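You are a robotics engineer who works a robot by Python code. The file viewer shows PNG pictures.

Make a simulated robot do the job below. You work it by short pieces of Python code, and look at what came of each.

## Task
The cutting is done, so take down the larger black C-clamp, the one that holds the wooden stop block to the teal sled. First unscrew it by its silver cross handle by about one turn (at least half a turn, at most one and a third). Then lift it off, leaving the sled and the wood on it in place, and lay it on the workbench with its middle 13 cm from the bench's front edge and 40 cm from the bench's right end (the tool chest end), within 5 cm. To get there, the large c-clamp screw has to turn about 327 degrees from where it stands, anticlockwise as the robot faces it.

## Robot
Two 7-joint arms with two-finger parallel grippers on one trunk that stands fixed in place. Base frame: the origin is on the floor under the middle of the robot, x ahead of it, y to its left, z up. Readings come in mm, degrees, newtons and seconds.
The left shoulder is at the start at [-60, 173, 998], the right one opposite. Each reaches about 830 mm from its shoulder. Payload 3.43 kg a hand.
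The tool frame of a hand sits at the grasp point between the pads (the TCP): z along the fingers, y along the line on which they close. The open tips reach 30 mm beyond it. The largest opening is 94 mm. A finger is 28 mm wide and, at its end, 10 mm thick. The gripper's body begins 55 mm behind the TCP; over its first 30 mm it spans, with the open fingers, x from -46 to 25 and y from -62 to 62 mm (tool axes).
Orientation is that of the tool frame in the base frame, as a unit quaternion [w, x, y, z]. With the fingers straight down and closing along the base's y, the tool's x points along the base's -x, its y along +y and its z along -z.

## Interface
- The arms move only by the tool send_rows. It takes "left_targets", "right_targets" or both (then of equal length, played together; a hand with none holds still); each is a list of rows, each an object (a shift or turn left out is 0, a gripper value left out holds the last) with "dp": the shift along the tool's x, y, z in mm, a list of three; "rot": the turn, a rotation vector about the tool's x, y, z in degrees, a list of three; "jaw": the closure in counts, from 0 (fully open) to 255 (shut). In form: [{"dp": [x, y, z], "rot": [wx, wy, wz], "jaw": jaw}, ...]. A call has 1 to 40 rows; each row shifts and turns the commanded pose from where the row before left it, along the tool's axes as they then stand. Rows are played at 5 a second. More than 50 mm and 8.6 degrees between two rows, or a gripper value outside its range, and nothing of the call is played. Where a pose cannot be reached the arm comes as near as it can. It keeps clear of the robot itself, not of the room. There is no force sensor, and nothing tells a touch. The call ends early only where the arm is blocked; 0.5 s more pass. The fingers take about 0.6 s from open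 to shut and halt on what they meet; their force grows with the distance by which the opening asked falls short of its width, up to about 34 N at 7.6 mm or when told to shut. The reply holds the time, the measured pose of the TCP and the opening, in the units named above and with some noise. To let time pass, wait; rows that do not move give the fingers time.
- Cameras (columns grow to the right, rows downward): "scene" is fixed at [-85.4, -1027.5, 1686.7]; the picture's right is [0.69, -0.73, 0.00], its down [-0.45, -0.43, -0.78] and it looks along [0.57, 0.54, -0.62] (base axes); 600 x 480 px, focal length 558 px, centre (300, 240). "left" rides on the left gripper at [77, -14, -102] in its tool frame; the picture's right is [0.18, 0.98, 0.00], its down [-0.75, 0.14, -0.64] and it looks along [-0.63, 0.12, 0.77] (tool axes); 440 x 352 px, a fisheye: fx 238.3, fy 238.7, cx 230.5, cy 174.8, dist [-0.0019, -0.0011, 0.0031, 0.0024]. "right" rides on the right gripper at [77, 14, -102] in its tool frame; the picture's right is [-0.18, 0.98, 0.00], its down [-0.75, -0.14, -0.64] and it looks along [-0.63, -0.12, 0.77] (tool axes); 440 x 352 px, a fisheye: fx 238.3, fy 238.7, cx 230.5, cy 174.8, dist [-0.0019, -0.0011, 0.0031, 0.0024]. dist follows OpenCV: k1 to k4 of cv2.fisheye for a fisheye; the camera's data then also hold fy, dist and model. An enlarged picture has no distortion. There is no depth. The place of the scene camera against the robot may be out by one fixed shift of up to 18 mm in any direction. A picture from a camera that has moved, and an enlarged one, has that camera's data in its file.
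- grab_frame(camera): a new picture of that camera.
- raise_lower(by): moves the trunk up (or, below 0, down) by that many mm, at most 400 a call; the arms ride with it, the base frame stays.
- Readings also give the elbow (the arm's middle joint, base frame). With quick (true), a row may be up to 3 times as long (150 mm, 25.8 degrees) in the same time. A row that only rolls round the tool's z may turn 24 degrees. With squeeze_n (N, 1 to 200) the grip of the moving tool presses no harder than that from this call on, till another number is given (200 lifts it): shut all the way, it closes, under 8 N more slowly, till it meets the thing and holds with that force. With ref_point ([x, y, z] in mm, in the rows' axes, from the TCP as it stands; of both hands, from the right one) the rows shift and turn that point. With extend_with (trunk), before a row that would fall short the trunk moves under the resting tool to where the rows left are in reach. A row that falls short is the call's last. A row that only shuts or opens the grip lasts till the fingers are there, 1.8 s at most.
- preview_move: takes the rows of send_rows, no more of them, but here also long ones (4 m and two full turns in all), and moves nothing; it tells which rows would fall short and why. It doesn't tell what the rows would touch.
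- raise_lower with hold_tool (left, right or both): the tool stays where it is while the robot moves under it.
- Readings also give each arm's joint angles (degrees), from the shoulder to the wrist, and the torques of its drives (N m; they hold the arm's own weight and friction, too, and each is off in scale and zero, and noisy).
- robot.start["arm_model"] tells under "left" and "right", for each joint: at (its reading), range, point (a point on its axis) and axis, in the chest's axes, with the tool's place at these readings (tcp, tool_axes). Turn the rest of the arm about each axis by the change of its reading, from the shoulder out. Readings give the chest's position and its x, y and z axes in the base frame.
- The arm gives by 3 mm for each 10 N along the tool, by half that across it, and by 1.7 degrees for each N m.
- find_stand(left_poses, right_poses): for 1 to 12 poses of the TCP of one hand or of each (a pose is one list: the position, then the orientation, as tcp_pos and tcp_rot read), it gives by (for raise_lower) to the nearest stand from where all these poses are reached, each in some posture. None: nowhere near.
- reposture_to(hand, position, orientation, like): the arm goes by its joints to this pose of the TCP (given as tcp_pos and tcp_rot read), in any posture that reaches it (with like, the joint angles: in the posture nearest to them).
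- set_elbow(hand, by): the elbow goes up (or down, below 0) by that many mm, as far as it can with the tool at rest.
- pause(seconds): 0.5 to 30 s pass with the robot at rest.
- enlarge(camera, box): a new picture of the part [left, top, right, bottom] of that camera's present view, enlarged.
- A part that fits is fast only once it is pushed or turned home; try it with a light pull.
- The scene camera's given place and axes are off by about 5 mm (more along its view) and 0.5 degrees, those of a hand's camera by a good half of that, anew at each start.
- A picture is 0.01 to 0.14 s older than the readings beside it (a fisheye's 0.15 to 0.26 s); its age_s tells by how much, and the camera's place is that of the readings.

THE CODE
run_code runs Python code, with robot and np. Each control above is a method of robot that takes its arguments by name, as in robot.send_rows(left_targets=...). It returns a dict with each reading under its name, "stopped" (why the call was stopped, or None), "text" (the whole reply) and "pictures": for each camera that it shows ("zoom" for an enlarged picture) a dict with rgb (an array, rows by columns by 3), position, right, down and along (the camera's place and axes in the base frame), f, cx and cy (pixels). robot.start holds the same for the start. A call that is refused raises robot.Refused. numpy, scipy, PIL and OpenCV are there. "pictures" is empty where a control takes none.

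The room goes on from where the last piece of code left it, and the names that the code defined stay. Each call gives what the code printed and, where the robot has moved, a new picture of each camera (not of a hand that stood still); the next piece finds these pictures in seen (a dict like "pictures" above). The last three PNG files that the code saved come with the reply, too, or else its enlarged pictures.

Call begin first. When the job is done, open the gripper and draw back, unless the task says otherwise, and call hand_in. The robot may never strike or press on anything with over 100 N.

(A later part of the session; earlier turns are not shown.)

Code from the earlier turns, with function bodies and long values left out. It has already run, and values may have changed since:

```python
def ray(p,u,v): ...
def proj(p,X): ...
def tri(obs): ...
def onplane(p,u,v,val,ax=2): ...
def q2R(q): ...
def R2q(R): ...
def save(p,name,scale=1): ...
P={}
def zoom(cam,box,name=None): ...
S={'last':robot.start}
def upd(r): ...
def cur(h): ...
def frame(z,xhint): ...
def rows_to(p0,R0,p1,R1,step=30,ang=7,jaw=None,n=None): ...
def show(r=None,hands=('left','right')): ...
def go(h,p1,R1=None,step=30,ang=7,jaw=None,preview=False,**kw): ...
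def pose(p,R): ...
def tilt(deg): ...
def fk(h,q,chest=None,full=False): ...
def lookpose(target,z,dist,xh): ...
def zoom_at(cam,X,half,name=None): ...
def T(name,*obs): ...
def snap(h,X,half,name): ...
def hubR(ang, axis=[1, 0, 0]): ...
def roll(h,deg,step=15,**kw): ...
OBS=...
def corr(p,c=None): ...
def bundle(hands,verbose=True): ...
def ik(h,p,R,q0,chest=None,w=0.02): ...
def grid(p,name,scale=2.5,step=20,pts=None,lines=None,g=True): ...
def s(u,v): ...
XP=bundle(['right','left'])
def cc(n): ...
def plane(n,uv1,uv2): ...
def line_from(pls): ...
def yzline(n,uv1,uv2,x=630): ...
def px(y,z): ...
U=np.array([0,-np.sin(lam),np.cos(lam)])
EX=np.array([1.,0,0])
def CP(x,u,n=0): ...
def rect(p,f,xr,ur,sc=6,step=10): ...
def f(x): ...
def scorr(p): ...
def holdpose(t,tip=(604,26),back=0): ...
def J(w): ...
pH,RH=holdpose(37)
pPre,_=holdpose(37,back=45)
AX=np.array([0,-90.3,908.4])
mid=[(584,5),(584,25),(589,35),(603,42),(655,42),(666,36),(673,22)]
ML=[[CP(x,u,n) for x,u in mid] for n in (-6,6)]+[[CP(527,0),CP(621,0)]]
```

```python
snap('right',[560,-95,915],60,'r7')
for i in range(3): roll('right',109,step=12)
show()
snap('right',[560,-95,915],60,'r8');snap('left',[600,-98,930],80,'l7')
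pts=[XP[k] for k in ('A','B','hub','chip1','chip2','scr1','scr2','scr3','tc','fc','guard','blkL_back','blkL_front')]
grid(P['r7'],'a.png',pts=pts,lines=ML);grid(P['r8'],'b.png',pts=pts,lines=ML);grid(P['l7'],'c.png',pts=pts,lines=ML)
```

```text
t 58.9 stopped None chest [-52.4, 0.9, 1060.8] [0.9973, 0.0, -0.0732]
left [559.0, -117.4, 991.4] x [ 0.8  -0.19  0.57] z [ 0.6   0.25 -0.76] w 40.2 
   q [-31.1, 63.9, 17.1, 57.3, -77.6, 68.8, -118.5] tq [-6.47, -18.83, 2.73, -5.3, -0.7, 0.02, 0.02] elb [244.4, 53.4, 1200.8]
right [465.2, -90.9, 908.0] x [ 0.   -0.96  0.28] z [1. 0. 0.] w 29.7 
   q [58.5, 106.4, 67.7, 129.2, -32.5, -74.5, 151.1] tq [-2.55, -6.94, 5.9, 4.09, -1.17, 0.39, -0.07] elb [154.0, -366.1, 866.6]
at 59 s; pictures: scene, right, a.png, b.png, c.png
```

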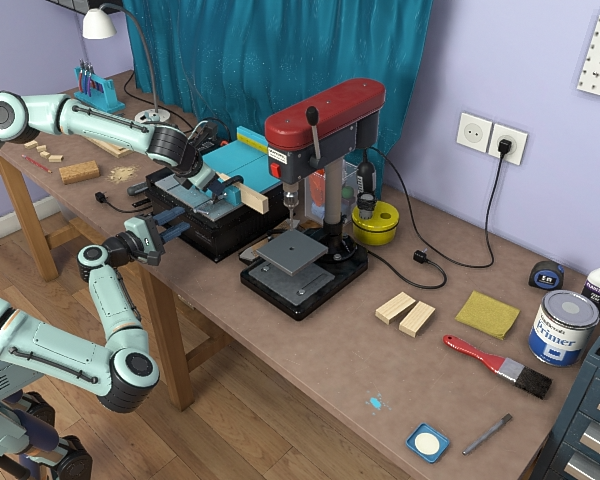

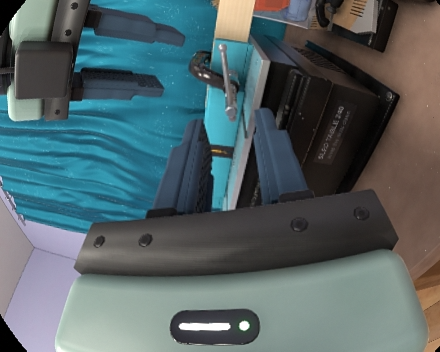

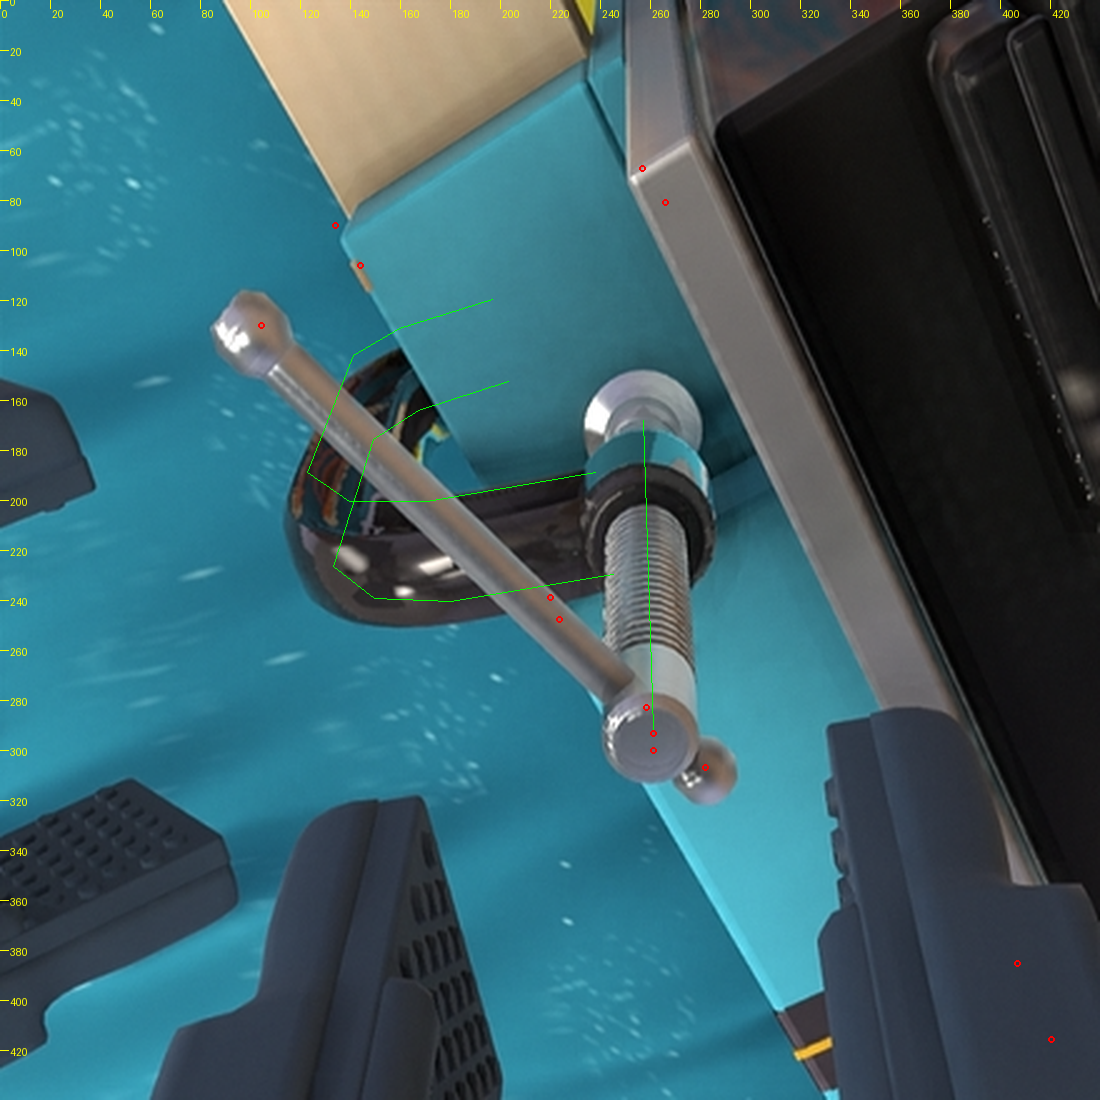

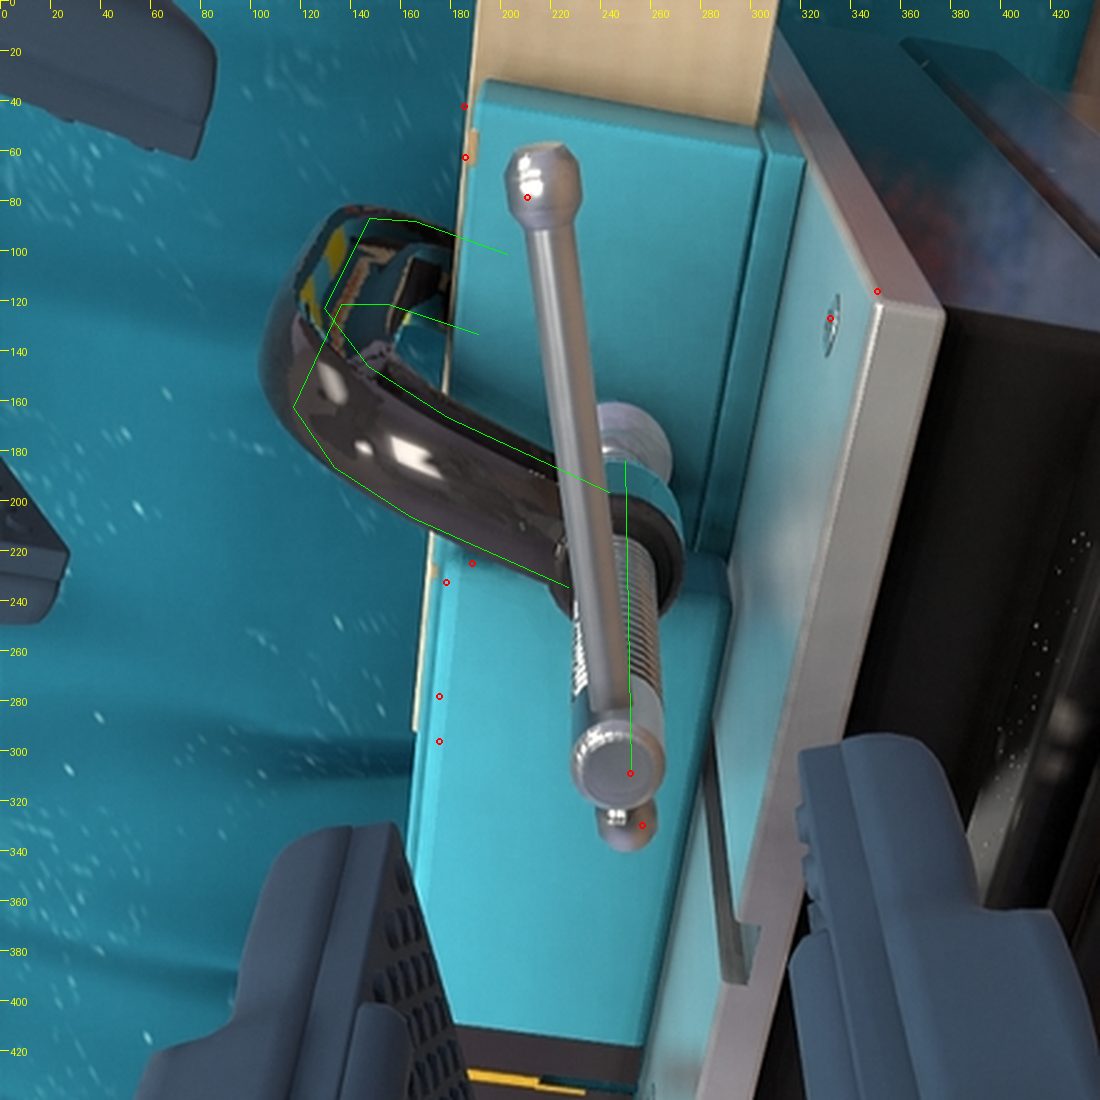

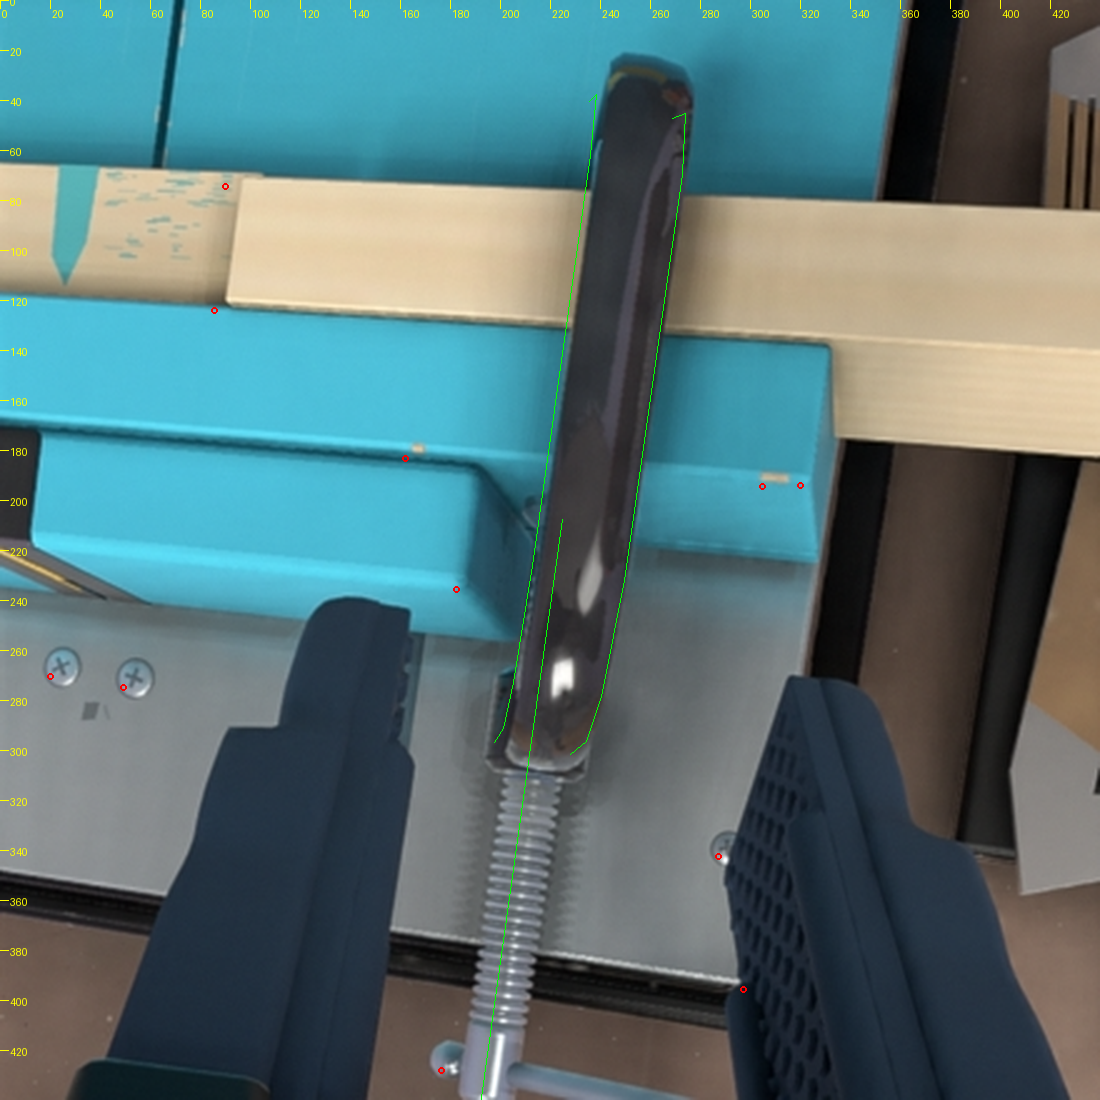

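```python
def intool(n,uv,val,ax=2):
    p=P[n];c=corr(p);o,d=ray(c,*uv);o=p['R'].inv().apply(o-p['tcp']);d=p['R'].inv().apply(d)
    return o+d*(val-o[ax])/d[ax]
print('left tips',intool('l7',s(409,609),30),intool('l7',s(790,677),30))
print('right tips',intool('r8',s(394,823),30),intool('r8',s(799,750),30))
zh=526.7-P['r8']['tcp'][0]
print('hub in right tool',intool('r8',s(618,765),zh),'ball',intool('r8',s(543,184),zh+4))
print('hub in right tool r7',intool('r7',s(650,738),526.7-P['r7']['tcp'][0]))
for X,(a,b) in {(650,42):((592,190),(686,190)),(620,42):((556,430),(652,430)),(595,40):((520,660),(615,660))}.items():
    zt=P['l7']['R'].inv().apply(CP(*X)-P['l7']['tcp'])[2]
    print(X,intool('l7',s(*a),zt),intool('l7',s(*b),zt))
for X,(a,b) in {(575,0):((499,800),(559,800)),(535,0):((463,1040),(522,1040))}.items():
    zt=P['l7']['R'].inv().apply(CP(*X)-P['l7']['tcp'])[2]
    print(X,intool('l7',s(*a),zt),intool('l7',s(*b),zt))
```

```text
left tips [ 14.83 -19.47  30.  ] [14.39 22.39 30.  ]
right tips [ 13.31 -16.92  30.  ] [13.54 14.55 30.  ]
hub in right tool [ 0.45 -1.59 61.5 ] ball [47.77  1.06 65.5 ]
hub in right tool r7 [ 0.57 -0.36 60.9 ]
(650, 42) [46.09 -4.93 91.01] [48.23  6.79 91.01]
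(620, 42) [21.77 -5.12 72.95] [23.97  6.94 72.95]
(595, 40) [-4.02 -5.25 59.5 ] [-1.77  7.07 59.5 ]
(575, 0) [-38.95  -3.45  79.4 ] [-37.24   5.93  79.4 ]
(535, 0) [-69.11  -3.75  55.32] [-67.42   5.48  55.32]
at 59 s; pictures: none, as the robot has not moved
```

```python
def rel(h,dp=(0,0,0),rot=(0,0,0),n=1,jaw=None,**kw):
    row={'dp':[float(a)/n for a in dp],'rot':[float(a)/n for a in rot]}
    if jaw is not None: row['jaw']=jaw
    r=upd(robot.send_rows(**{h+'_targets':[row]*n},**kw))
    if r['stopped']:print('STOP',r['stopped'])
    return r
def relb(h,d,n=1,**kw):
    return rel(h,cur(h)[1].inv().apply(d),n=n,**kw)
rel('left',(0,0,20),n=4,jaw=J(30));rel('left',(0,0,25),n=8);show();print(pH)
snap('left',[615,-98,935],80,'l8');snap('right',[580,-98,935],70,'r9');zoom('scene',[180,140,280,220]);
```

```text
t 62.1 stopped None chest [-52.4, 0.9, 1060.8] [0.9973, 0.0, -0.0732]
left [586.2, -106.3, 957.6] x [ 0.8  -0.19  0.57] z [ 0.6   0.25 -0.76] w 29.9 
   q [-28.9, 68.9, 15.8, 51.8, -78.2, 65.4, -120.7] tq [-6.5, -19.1, 2.49, -5.43, -0.71, -0.11, -0.02] elb [258.7, 51.3, 1173.0]
right [465.2, -90.9, 908.3] x [ 0.   -0.96  0.28] z [ 1.  0. -0.] w 29.7 
   q [58.5, 106.4, 67.7, 129.2, -32.5, -74.5, 151.1] tq [-2.73, -7.51, 5.57, 4.0, -1.1, 0.37, -0.07] elb [154.0, -366.1, 866.6]
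[ 585.95 -106.25  955.68]
at 62 s; pictures: scene, left, 108_zoom.png, 110_zoom.png, 111_zoom.png
```

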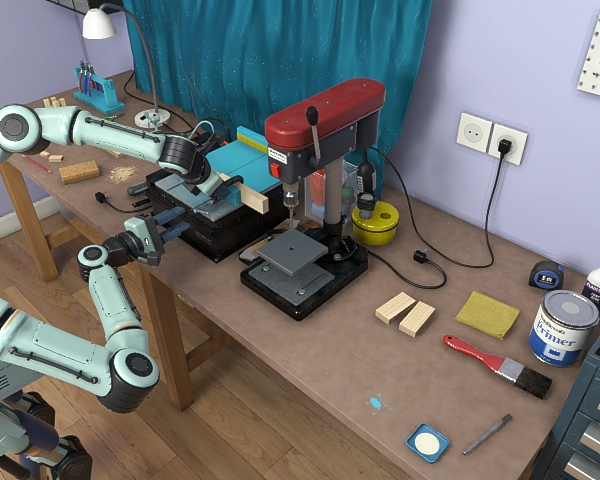

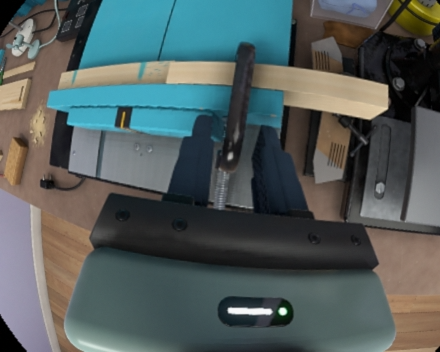

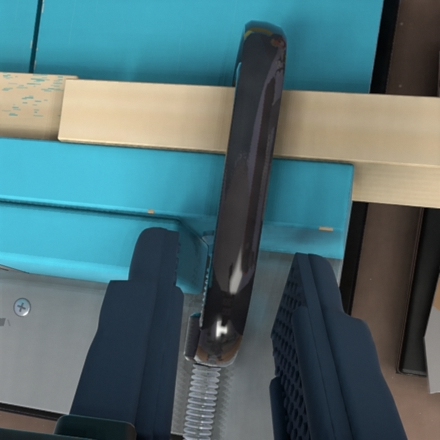

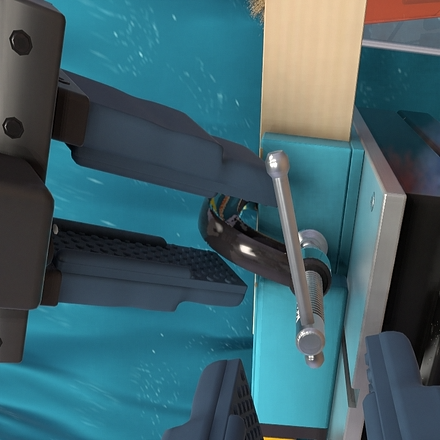

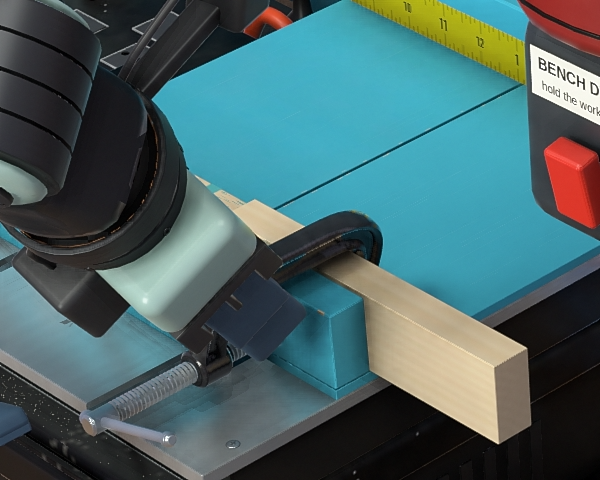

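```python
print('left tips',intool('l8',(179,232),30),intool('l8',(296,253),30))
for X,(a,b) in {(650,42):((236,92),(282,92)),(620,42):((218,200),(265,205)),(595,40):((203,310),(248,315))}.items():
    zt=P['l8']['R'].inv().apply(CP(*X)-P['l8']['tcp'])[2]
    print(X,intool('l8',a,zt),intool('l8',b,zt))
rel('left',(0,0,2),n=2)
rel('left',n=3,jaw=J(17))
show(hands=['left'])
P['l9']=zoom('left',[155,30,315,190]);
```

```text
left tips [ 13.59 -14.44  30.  ] [13.3  17.34 30.  ]
(650, 42) [45.75 -5.37 46.23] [47.84  5.96 46.23]
(620, 42) [24.76 -6.03 28.17] [25.63  5.78 28.17]
(595, 40) [ 0.7  -5.52 14.72] [ 1.31  6.2  14.72]
t 63.9 stopped None chest [-52.4, 0.9, 1060.8] [0.9973, 0.0, -0.0732]
left [588.6, -105.6, 955.2] x [ 0.8  -0.19  0.57] z [ 0.6   0.25 -0.76] w 16.9 
   q [-28.8, 69.4, 15.7, 51.2, -78.2, 65.2, -121.0] tq [-6.72, -19.72, 2.46, -5.3, -0.7, -0.02, 0.01] elb [257.6, 50.8, 1173.1]
at 64 s; pictures: scene, left, 115_zoom.png
```

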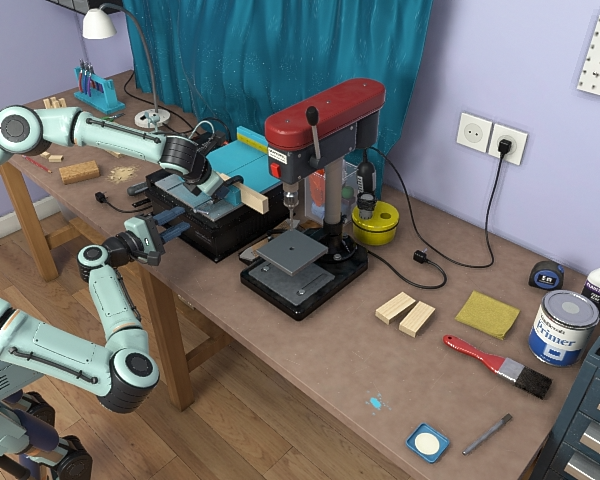

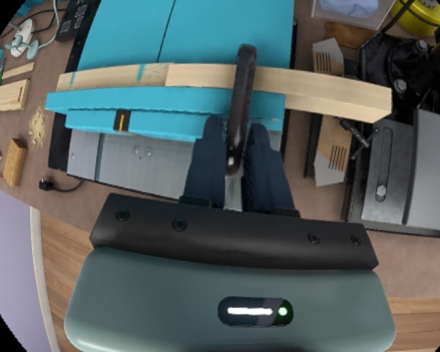

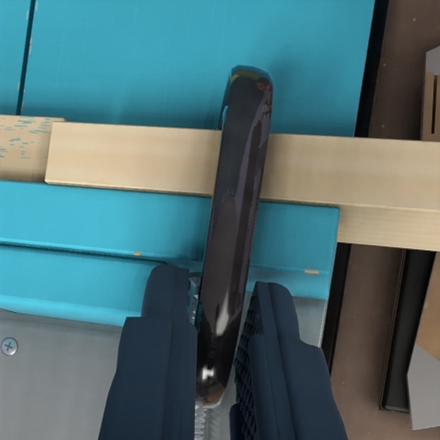

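```python
P['l9']['tcp'],P['l9']['R']=cur('left');P['l9']['hand']='left'
a,b=intool('l9',(189,270),30),intool('l9',(256,282),30);print(a,b)
zt=P['l9']['R'].inv().apply(CP(620,42)-P['l9']['tcp'])[2]
c,d=intool('l9',(205,240),zt),intool('l9',(252,246),zt);print(c,d)
off=(c[1]+d[1]-a[1]-b[1])/2;print('off',off)
if abs(off)<2: rel('left',(0,off,0),n=2)
rel('left',n=1,jaw=255,squeeze_n=30);upd(robot.pause(seconds=0.5));show(hands=['left'])
LBOX=[155,30,315,190]
def lz(name):
    z=zoom('left',LBOX,name);z['tcp'],z['R']=cur('left');z['hand']='left';return z
lz('l10');
```

```text
[12.74 -8.18 30.  ] [12.48 10.62 30.  ]
[24.1  -5.79 24.72] [24.66  6.25 24.72]
off -0.9865559895897045
t 65.6 stopped None chest [-52.4, 0.9, 1060.8] [0.9973, 0.0, -0.0732]
left [586.2, -105.0, 955.8] x [ 0.8  -0.18  0.57] z [ 0.6   0.25 -0.76] w 11.0 
   q [-28.6, 69.0, 15.8, 51.8, -78.2, 65.0, -120.6] tq [-6.92, -19.06, 2.27, -5.61, -0.82, 0.1, -0.16] elb [257.2, 53.4, 1173.1]
at 66 s; pictures: scene, left, 120_zoom.png
```

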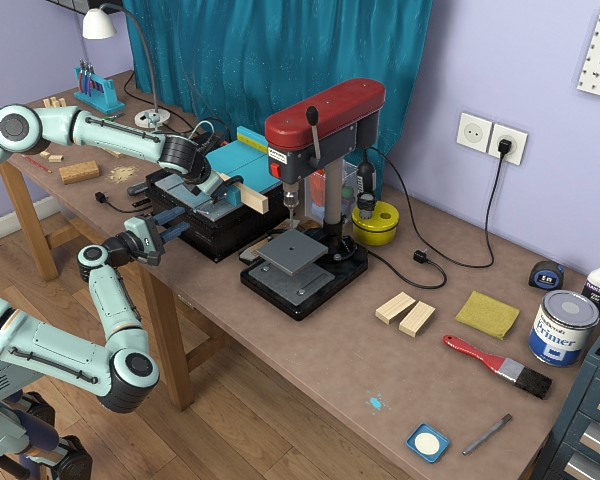

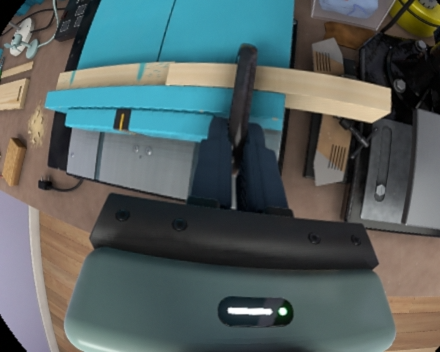

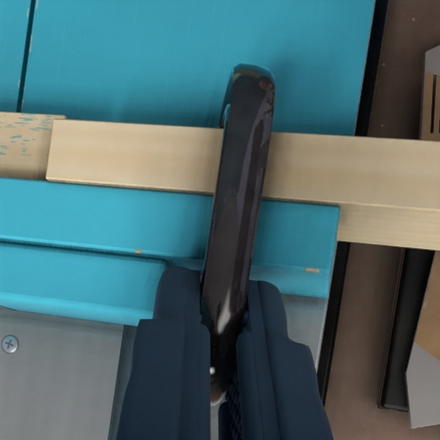

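```python
rel('right',(0,0,28),n=7,jaw=J(20));show(hands=['right'])
RBOX=[180,60,290,170]
def rz(name,box=None):
    z=zoom('right',box or RBOX,name);z['tcp'],z['R']=cur('right');z['hand']='right';return z
rz('r10');grid(P['r10'],'a.png',scale=2,pts=[XP['hub'],XP['A']])
```

```text
t 67.4 stopped None chest [-52.3, 0.8, 1060.8] [0.9973, 0.0, -0.0732]
right [494.6, -91.0, 907.3] x [ 0.   -0.96  0.28] z [1. 0. 0.] w 19.9 
   q [56.0, 106.0, 70.6, 123.8, -30.5, -71.2, 152.0] tq [-3.62, -8.5, 6.38, 3.59, -1.0, 0.39, -0.04] elb [165.4, -358.4, 871.3]
at 67 s; pictures: scene, right, a.png
```

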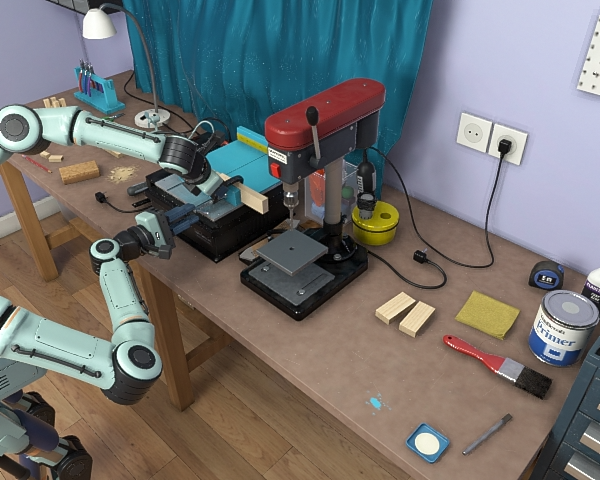

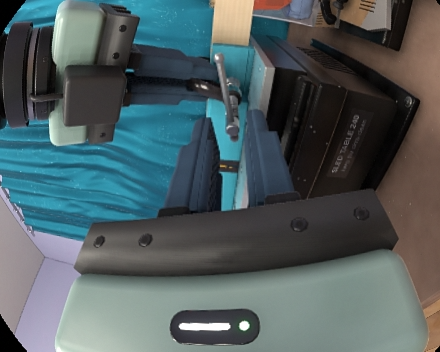

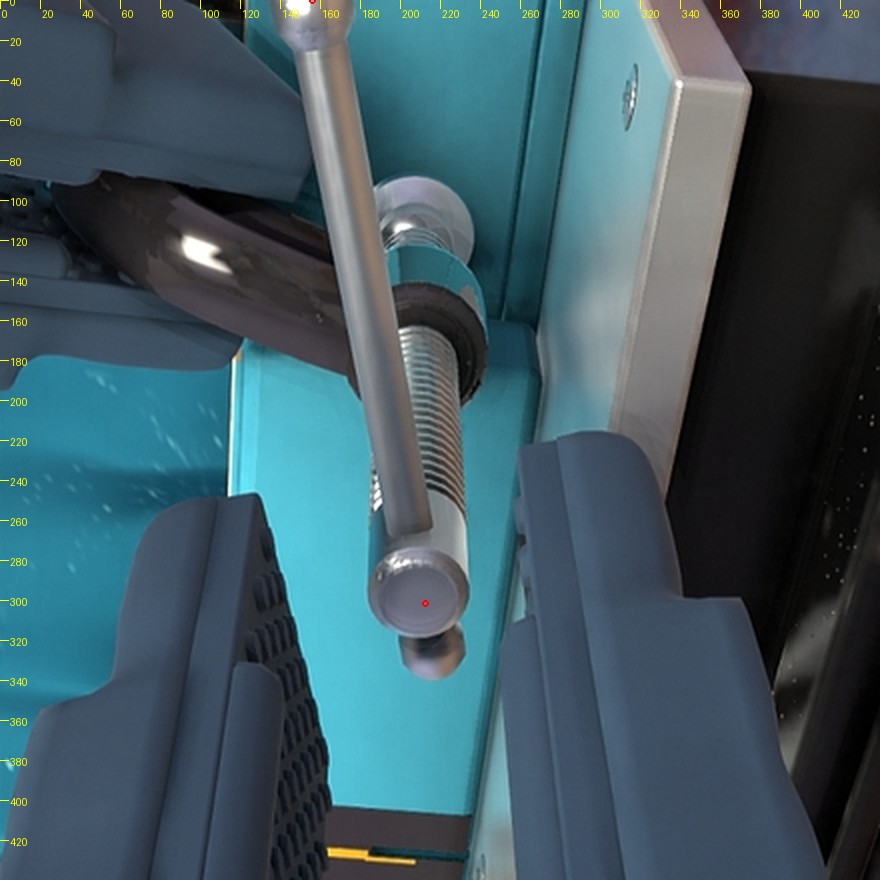

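```python
print('tips',intool('r10',(129,247),30),intool('r10',(260,224),30))
for zh in (31,32.1,33.5): print(zh,intool('r10',(209.5,298),zh),intool('r10',(156,0),zh+4),intool('r10',(216.5,324),zh+4))
print('pad',intool('r10',(207,115),621-494.6-1.5),'boss front',intool('r10',(209,175),580-494.6))
OBS['hub'].update(r7=s(650,738),r8=s(618,765),r10=(209.5,298))
OBS['A'].update(r7=s(251,334),r8=s(543,184))
OBS['B'].update(r7=s(705,771),r8=s(627,821),r10=(216.5,324))
OBS['tc'].update(r7=s(634,177),r8=s(879,302),r10=(339,40.5))
OBS['scr3'].update(r8=s(832,325),r10=(314.5,48.5),l7=s(730,848))
OBS['chip2'].update(r7=s(360,276),r8=s(473,147),l7=s(775,477),l8=(326,229))
OBS['chip1'].update(l7=s(418,447),l8=(151,211),r8=s(433,571),r10=(119,178))
OBS['scr1'].update(l7=s(62,666));OBS['scr2'].update(l7=s(135,678),l8=(22,307))
OBS['B'].update(l7=s(449,1058))
OBS['blkL_back'].update(l7=s(244,179),l8=(65,80));OBS['blkL_front'].update(l7=s(227,304),l8=(58,141))
XP=bundle(['right','left'])
print('tips',intool('r10',(129,247),30),intool('r10',(260,224),30))
print(intool('r10',(209.5,298),XP['hub'][0]-494.6))
```

```text
tips [ 13.37 -12.93  30.  ] [13.37  8.9  30.  ]
31 [ 1.   -1.67 31.  ] [47.45 -0.94 35.  ] [-6.74 -1.75 35.  ]
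32.1 [ 0.39 -1.77 32.1 ] [47.24 -1.04 36.1 ] [-7.4  -1.85 36.1 ]
33.5 [-0.39 -1.9  33.5 ] [46.96 -1.16 37.5 ] [-8.24 -1.98 37.5 ]
pad [  1.19  -1.64 124.9 ] boss front [ 1.09 -1.39 85.4 ]
  big A r4 [ 1.67 -2.51]
  big A r7 [ 2.14 -1.39]
  big A r8 [-4.87  2.21]
  big hub r8 [2.91 1.12]
  big B r7 [-1.69  1.34]
  big B r8 [3.99 0.26]
  big tc r4 [0.81 2.48]
  big tc r5 [ 3.37 -0.46]
  big tc r8 [-1.63 -3.93]
  big tc r10 [2.03 0.97]
  big scr3 r8 [-1.03 -3.09]
  big scr3 r10 [0.96 1.88]
  big chip1 r8 [4.11 2.24]
  big chip1 r10 [-2.55 -1.7 ]
  big chip2 r8 [-1.64  1.76]
right [-2.29 -1.71 -1.06  0.11 -0.11 -0.11]
left [ 2.92 -1.87 -7.46  0.19  0.26  0.26]
  l2z [ 0.83  0.72  0.01 -0.06  0.09  0.06]
  l3 [ 0.27  0.46  0.09 -0.03  0.02 -0.06]
  l4 [-0.5  -0.78  0.87  0.12 -0.01 -0.01]
  l5 [ 0.41  0.74 -0.23 -0.11  0.02  0.04]
  l7 [-0.37 -0.78 -0.47  0.09 -0.05 -0.03]
  l8 [-0.49 -0.46 -0.67  0.03 -0.05  0.04]
  r10 [-0.48  0.63 -0.01 -0.    0.04  0.19]
  r2z [-0.16 -0.43  0.16  0.02  0.02  0.07]
  r3 [ 0.24 -0.36 -0.31  0.03 -0.02  0.02]
  r4 [-0.27 -0.3   0.1   0.01 -0.06  0.14]
  r5 [-0.89 -0.03 -0.02 -0.03 -0.1  -0.07]
  r6 [ 0.87  0.31 -0.06 -0.01  0.07  0.  ]
  r7 [ 0.37  0.43  0.28 -0.06  0.1   0.16]
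  r8 [ 0.2  -0.35 -0.21  0.04 -0.06 -0.53]
A [ 530.26 -136.78  921.38]
hub [526.2  -90.34 908.44]
B [530.59 -82.74 906.37]
tc [ 550.48 -128.43  889.35]
fc [ 621.96 -129.3   931.85]
scr1 [589.44   7.52 890.97]
scr2 [589.12  -7.75 890.87]
scr3 [ 572.29 -121.22  890.29]
chip1 [621.84 -71.84 931.77]
chip2 [ 621.77 -124.13  931.23]
blkL_back [658.91 -39.18 933.63]
blkL_front [640.72 -39.08 932.96]
blkR_back [ 659.51 -207.8   932.1 ]
blkR_front [ 641.32 -207.63  931.87]
guard [604.4  -80.86 927.45]
yel [616.16  -0.67 930.33]
cost 154.91788644104972
tips [ 12.84 -13.03  30.  ] [12.9   9.21 30.  ]
[-0.05 -1.57 31.6 ]
at 67 s; pictures: none, as the robot has not moved
```

```python
rel('right',(0,0,17),n=6);show(hands=['right'])
rel('right',n=1,jaw=255,squeeze_n=200);upd(robot.pause(seconds=0.5));show()
RBOX=[170,50,300,180]
rz('r11')
rel('right',(0,0,-0.1),(0,0,-36),n=9);show()
rz('r12');lz('l12');
```

```text
t 69.0 stopped None chest [-52.1, 0.8, 1061.0] [0.9973, 0.0, -0.0728]
right [510.4, -89.9, 908.2] x [ 0.   -0.96  0.28] z [1. 0. 0.] w 19.9 
   q [54.1, 105.3, 71.4, 120.4, -29.8, -69.7, 153.4] tq [-3.57, -8.22, 6.36, 3.58, -1.07, 0.33, -0.07] elb [172.5, -357.2, 875.5]
t 70.1 stopped None chest [-52.2, 0.9, 1061.0] [0.9974, 0.0, -0.0727]
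left [586.2, -105.2, 955.6] x [ 0.8  -0.19  0.57] z [ 0.6   0.24 -0.76] w 11.0 
   q [-28.7, 69.0, 15.8, 51.8, -78.2, 65.0, -120.6] tq [-6.14, -19.88, 2.09, -5.36, -0.83, 0.3, -0.06] elb [257.2, 53.4, 1173.1]
right [510.3, -89.3, 907.1] x [-0.   -0.96  0.28] z [ 1. -0.  0.] w 8.3 
   q [54.1, 105.3, 71.5, 120.4, -29.8, -69.6, 153.5] tq [-2.88, -8.11, 5.6, 2.91, -0.61, 0.07, -0.08] elb [171.8, -356.3, 875.8]
t 72.4 stopped None chest [-51.8, -0.4, 1059.9] [0.9972, 0.0, -0.0754]
left [586.3, -105.1, 955.9] x [ 0.8  -0.19  0.57] z [ 0.6   0.25 -0.76] w 11.0 
   q [-28.7, 69.0, 15.9, 51.2, -78.0, 65.2, -121.2] tq [-6.29, -20.11, 1.9, -5.14, -0.99, -0.04, 0.02] elb [257.1, 54.4, 1172.7]
right [509.9, -90.6, 908.7] x [ 0.   -0.62  0.79] z [ 1.   -0.   -0.01] w 8.4 
   q [48.7, 92.5, 64.0, 120.5, -25.6, -76.5, 130.6] tq [-4.97, -11.41, 7.44, 3.57, -1.73, 0.09, -0.22] elb [205.6, -364.9, 936.4]
at 72 s; pictures: scene, right, 128_zoom.png, 130_zoom.png, 131_zoom.png
```

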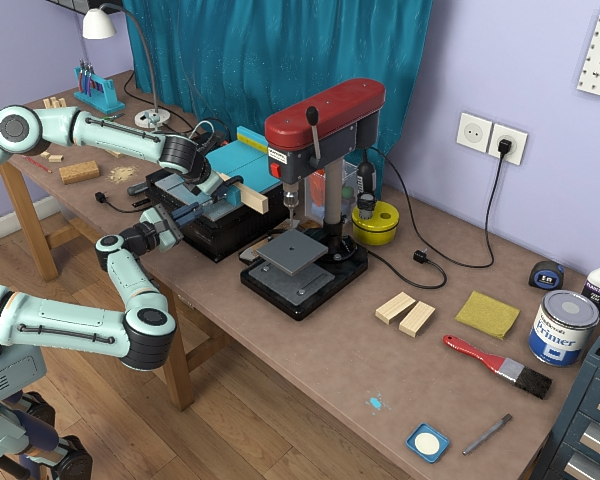

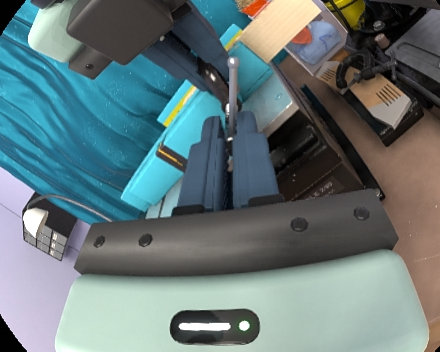

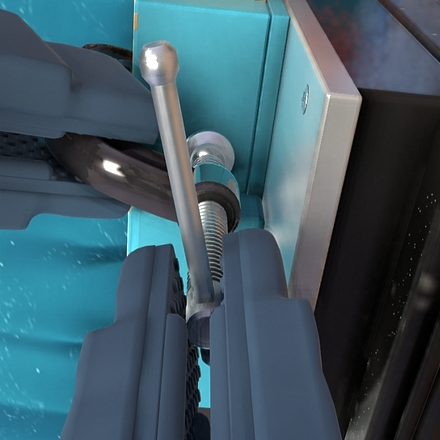

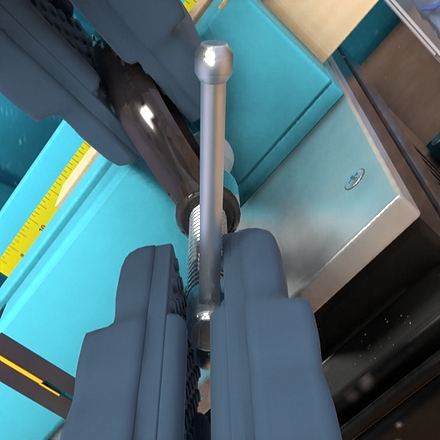

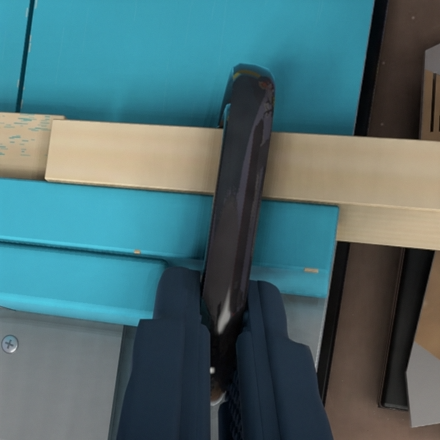

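```python
turned=36
def turn(deg):
    global turned
    r=rel('right',(0,0,-deg/360*1.3),(0,0,-deg),n=int(np.ceil(deg/4.5)));turned+=deg
    p,R=cur('right');x=R.apply([1,0,0])
    print(turned,p,'ang',round(np.degrees(np.arctan2(x[2],-x[1])),1),'w',r['right_grip_width'],r['right_joint torques'],'| L',r['left_tcp_pos'],r['left_joint torques'],r['right_elbow'])
    return r
for i in range(3):
    r=turn(36)
    if r['stopped']:break
rz('r13');lz('l13');zoom('scene',[180,140,280,220]);
```

```text
72 [509.8 -90.7 908.7] ang 87.8 w 8.4 [-6.19, -12.91, 8.6, 1.4, -2.12, -0.17, -0.12] | L [586.4, -105.1, 956.0] [-6.46, -19.57, 2.22, -4.7, -0.71, 0.08, 0.08] [228.7, -368.0, 993.8]
108 [510.1 -90.8 908.5] ang 123.5 w 8.4 [-5.22, -14.02, 7.23, 0.11, -1.64, -0.81, -0.13] | L [586.8, -105.1, 955.7] [-6.44, -18.39, 2.46, -4.62, -0.3, 0.38, -0.01] [252.4, -346.4, 1056.6]
144 [510.  -90.6 908.2] ang 159.6 w 8.4 [-5.99, -12.98, 5.94, -0.01, -1.22, -0.35, -0.1] | L [586.7, -105.0, 955.5] [-7.02, -19.44, 2.61, -4.54, -0.37, 0.12, 0.12] [267.7, -314.0, 1100.6]
at 78 s; pictures: scene, right, 136_zoom.png, 137_zoom.png, 138_zoom.png
```

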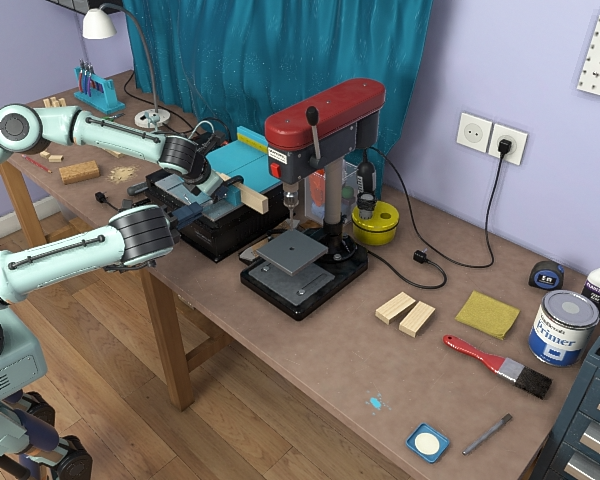

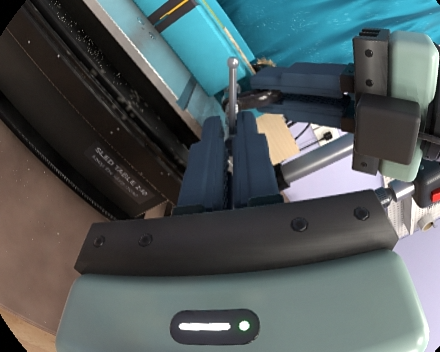

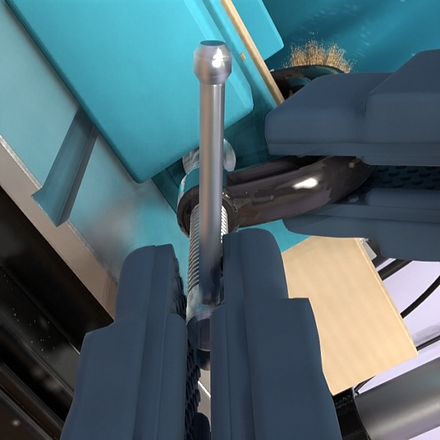

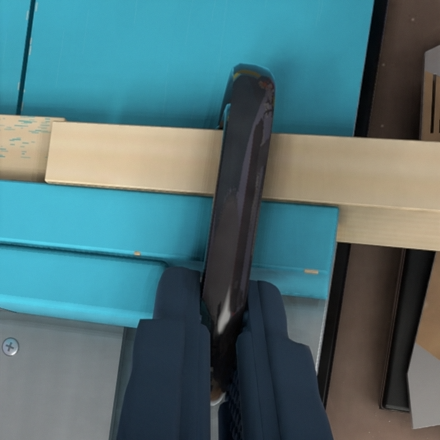

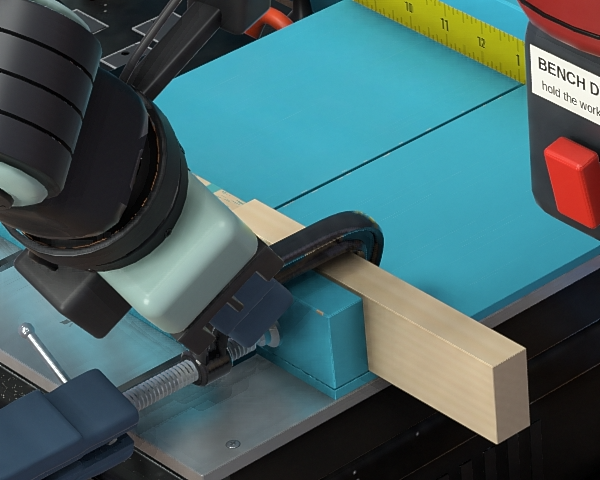

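```python
for i in range(3):
    r=turn(30)
    if r['stopped']:break
rz('r14');lz('l14');zoom('scene',[160,170,260,250]);
```

```text
174 [510.  -90.8 908.4] ang -169.9 w 8.4 [-4.45, -12.76, 5.1, -1.03, -0.82, -0.63, 0.04] | L [587.8, -105.5, 955.7] [-7.31, -19.32, 2.78, -5.17, -0.49, 0.23, 0.05] [271.5, -285.8, 1130.5]
204 [509.5 -90.9 908.4] ang -140.1 w 8.4 [-5.02, -13.09, 3.64, -1.9, -0.57, -0.93, -0.09] | L [587.5, -105.5, 955.5] [-7.1, -20.61, 2.34, -5.11, -0.77, 0.02, 0.01] [278.2, -254.5, 1156.9]
234 [509.8 -90.2 906.9] ang -110.0 w 8.4 [-5.07, -12.29, 2.66, -1.99, -0.43, -0.65, -0.09] | L [587.6, -105.2, 954.4] [-8.09, -22.19, 3.04, -6.13, -0.97, -0.25, -0.03] [277.8, -221.3, 1174.1]
at 84 s; pictures: scene, right, 143_zoom.png, 144_zoom.png, 145_zoom.png
```

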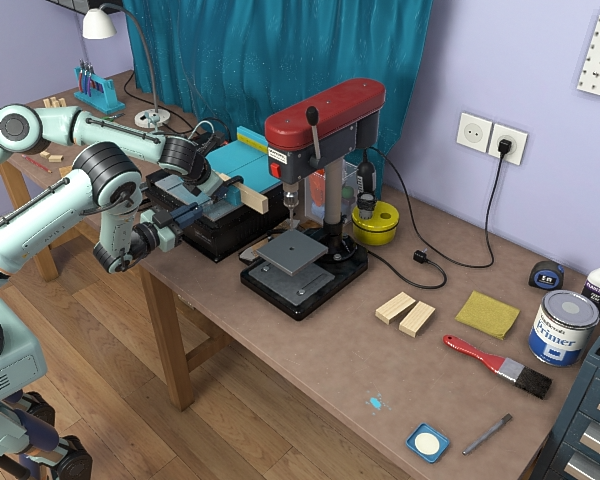

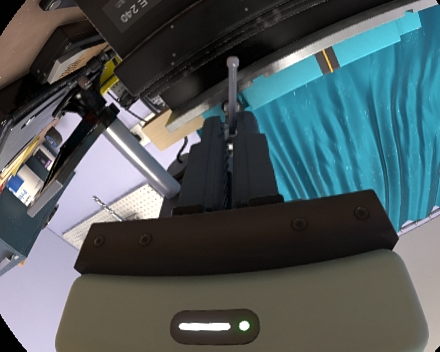

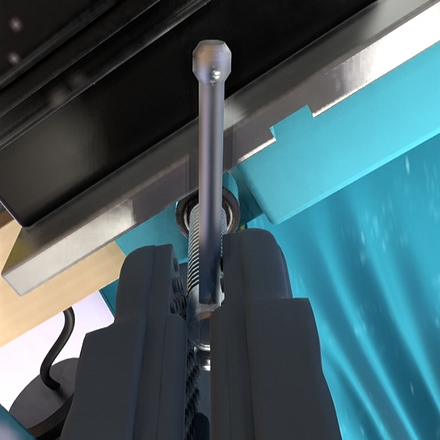

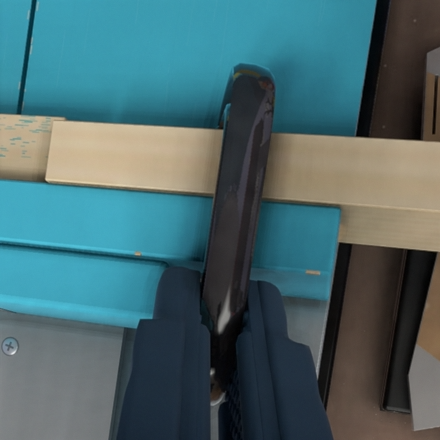

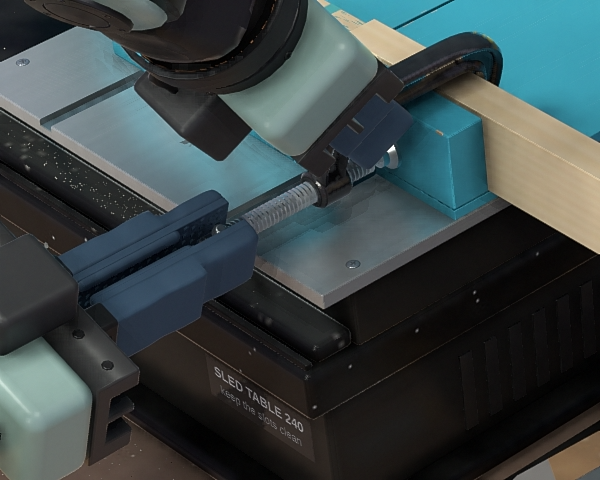

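```python
print(robot.preview_move(right_targets=[{'rot':[0,0,-104/23]}]*23)['text'])
for d in (35,35,34):
    r=turn(d)
    if r['stopped']:break
rz('r15');lz('l15');zoom('scene',[160,150,280,246]);
```

```text
every row is in reach
269 [509.9 -88.8 909.1] ang -75.0 w 8.4 [-4.97, -15.59, 1.42, -3.17, -0.44, -1.57, -0.13] | L [588.2, -105.3, 956.2] [-7.08, -18.37, 2.55, -4.64, -0.37, 0.41, -0.11] [274.0, -183.7, 1194.0]
304 [509.5 -89.8 908. ] ang -40.0 w 8.4 [-4.57, -14.08, -0.43, -3.4, 0.1, -1.36, -0.18] | L [587.5, -104.6, 954.1] [-6.87, -19.91, 2.23, -5.04, -0.66, 0.45, -0.11] [266.0, -135.3, 1202.9]
338 [509.3 -89.3 908.4] ang -6.2 w 8.4 [-4.9, -14.54, -2.04, -3.3, 0.35, -1.2, -0.15] | L [587.8, -104.4, 955.4] [-6.51, -19.28, 2.77, -4.92, -0.43, 0.45, -0.13] [258.6, -95.5, 1205.6]
at 90 s; pictures: scene, right, 151_zoom.png, 152_zoom.png, 153_zoom.png
```

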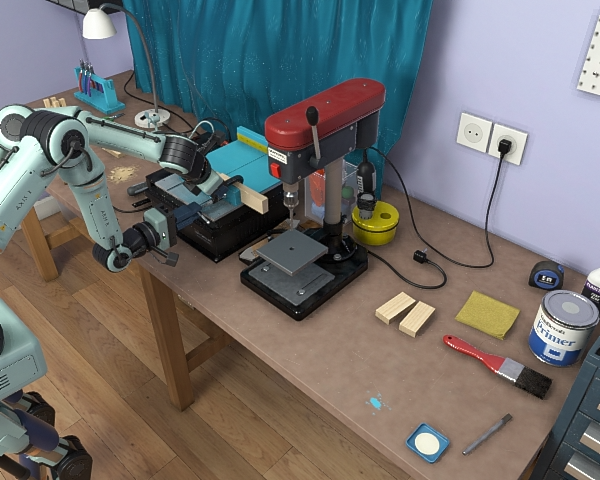

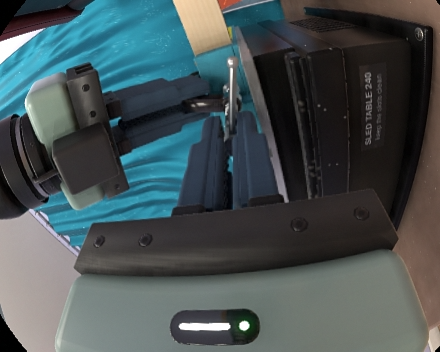

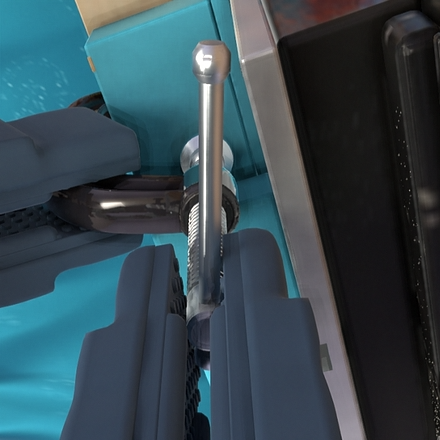

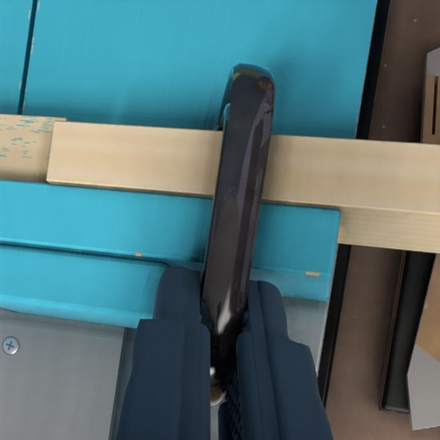

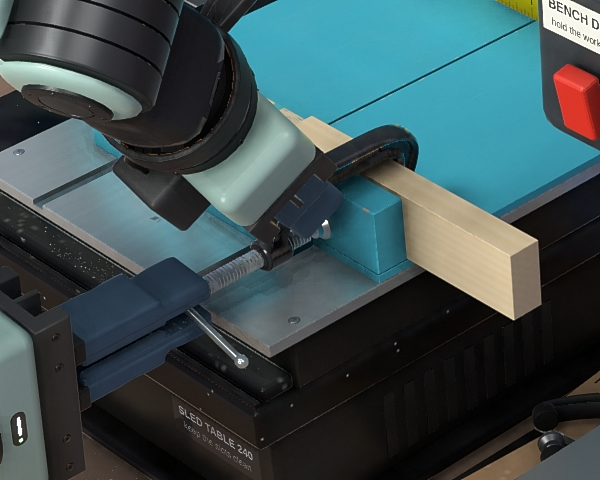

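```python
def barang(n,uv):
    b=intool(n,uv,20);h=np.array([0,-1.9,20]);d=P[n]['R'].apply(b-h);return np.degrees(np.arctan2(d[2],-d[1])),np.linalg.norm(d)
a0=barang('r11',(160,63));a1=barang('r15',(210,61));print(a0,a1,'turned',a1[0]+360-a0[0])
rel('right',n=1,jaw=J(22));rel('right',(0,0,-25),n=6);rel('right',(0,0,-40),n=5);show()
lz('l16');rz('r16',[170,20,290,140]);
```

```text
(np.float64(13.269953483358327), np.float64(47.62632355992576)) (np.float64(-17.85196989339325), np.float64(47.751687075906)) turned 328.87807662324843
t 93.8 stopped None chest [-52.3, -1.1, 1061.2] [0.9974, 0.0, -0.0723]
left [587.5, -105.0, 955.2] x [ 0.8  -0.19  0.57] z [ 0.6   0.25 -0.76] w 10.9 
   q [-28.6, 69.0, 15.7, 52.0, -78.2, 65.0, -120.6] tq [-7.26, -20.44, 2.72, -5.59, -0.83, 0.06, 0.01] elb [258.4, 54.3, 1172.6]
right [445.3, -89.6, 908.0] x [-0.   -0.99 -0.11] z [ 1.  0. -0.] w 22.5 
   q [-30.2, 60.7, -22.9, 133.1, 17.6, -99.0, -81.6] tq [-4.38, -11.7, -0.34, -0.96, 0.14, -1.13, -0.06] elb [251.8, -87.7, 1207.6]
at 94 s; pictures: scene, right, 158_zoom.png, 159_zoom.png
```

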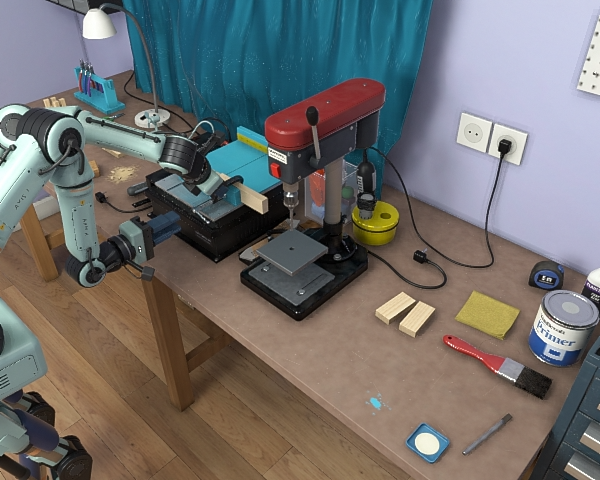

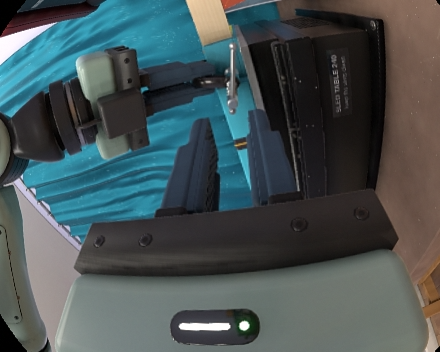

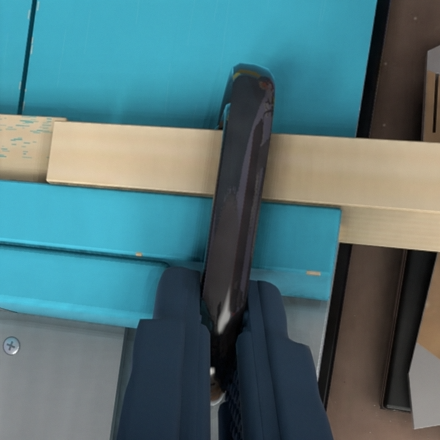

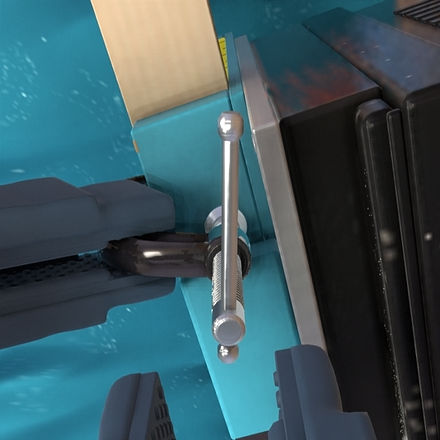

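```python
SB=[180,140,280,220]
zoom('scene',SB,'sA')
relb('left',[0.5,-0.3,0],n=2)
relb('left',[0,0,12],n=8);show(hands=['left'])
lz('l17');zoom('scene',SB,'sB');rz('r17',[170,20,290,140]);
```

```text
t 96.4 stopped None chest [-52.3, -1.1, 1061.2] [0.9974, 0.0, -0.0722]
left [587.4, -104.6, 967.6] x [ 0.8  -0.19  0.57] z [ 0.6   0.25 -0.76] w 10.9 
   q [-29.0, 68.2, 16.0, 51.2, -77.4, 66.0, -122.0] tq [-7.17, -20.82, 2.77, -5.92, -0.81, 0.02, -0.05] elb [254.6, 54.3, 1177.3]
at 96 s; pictures: scene, left, 164_zoom.png, 165_zoom.png, 166_zoom.png
```

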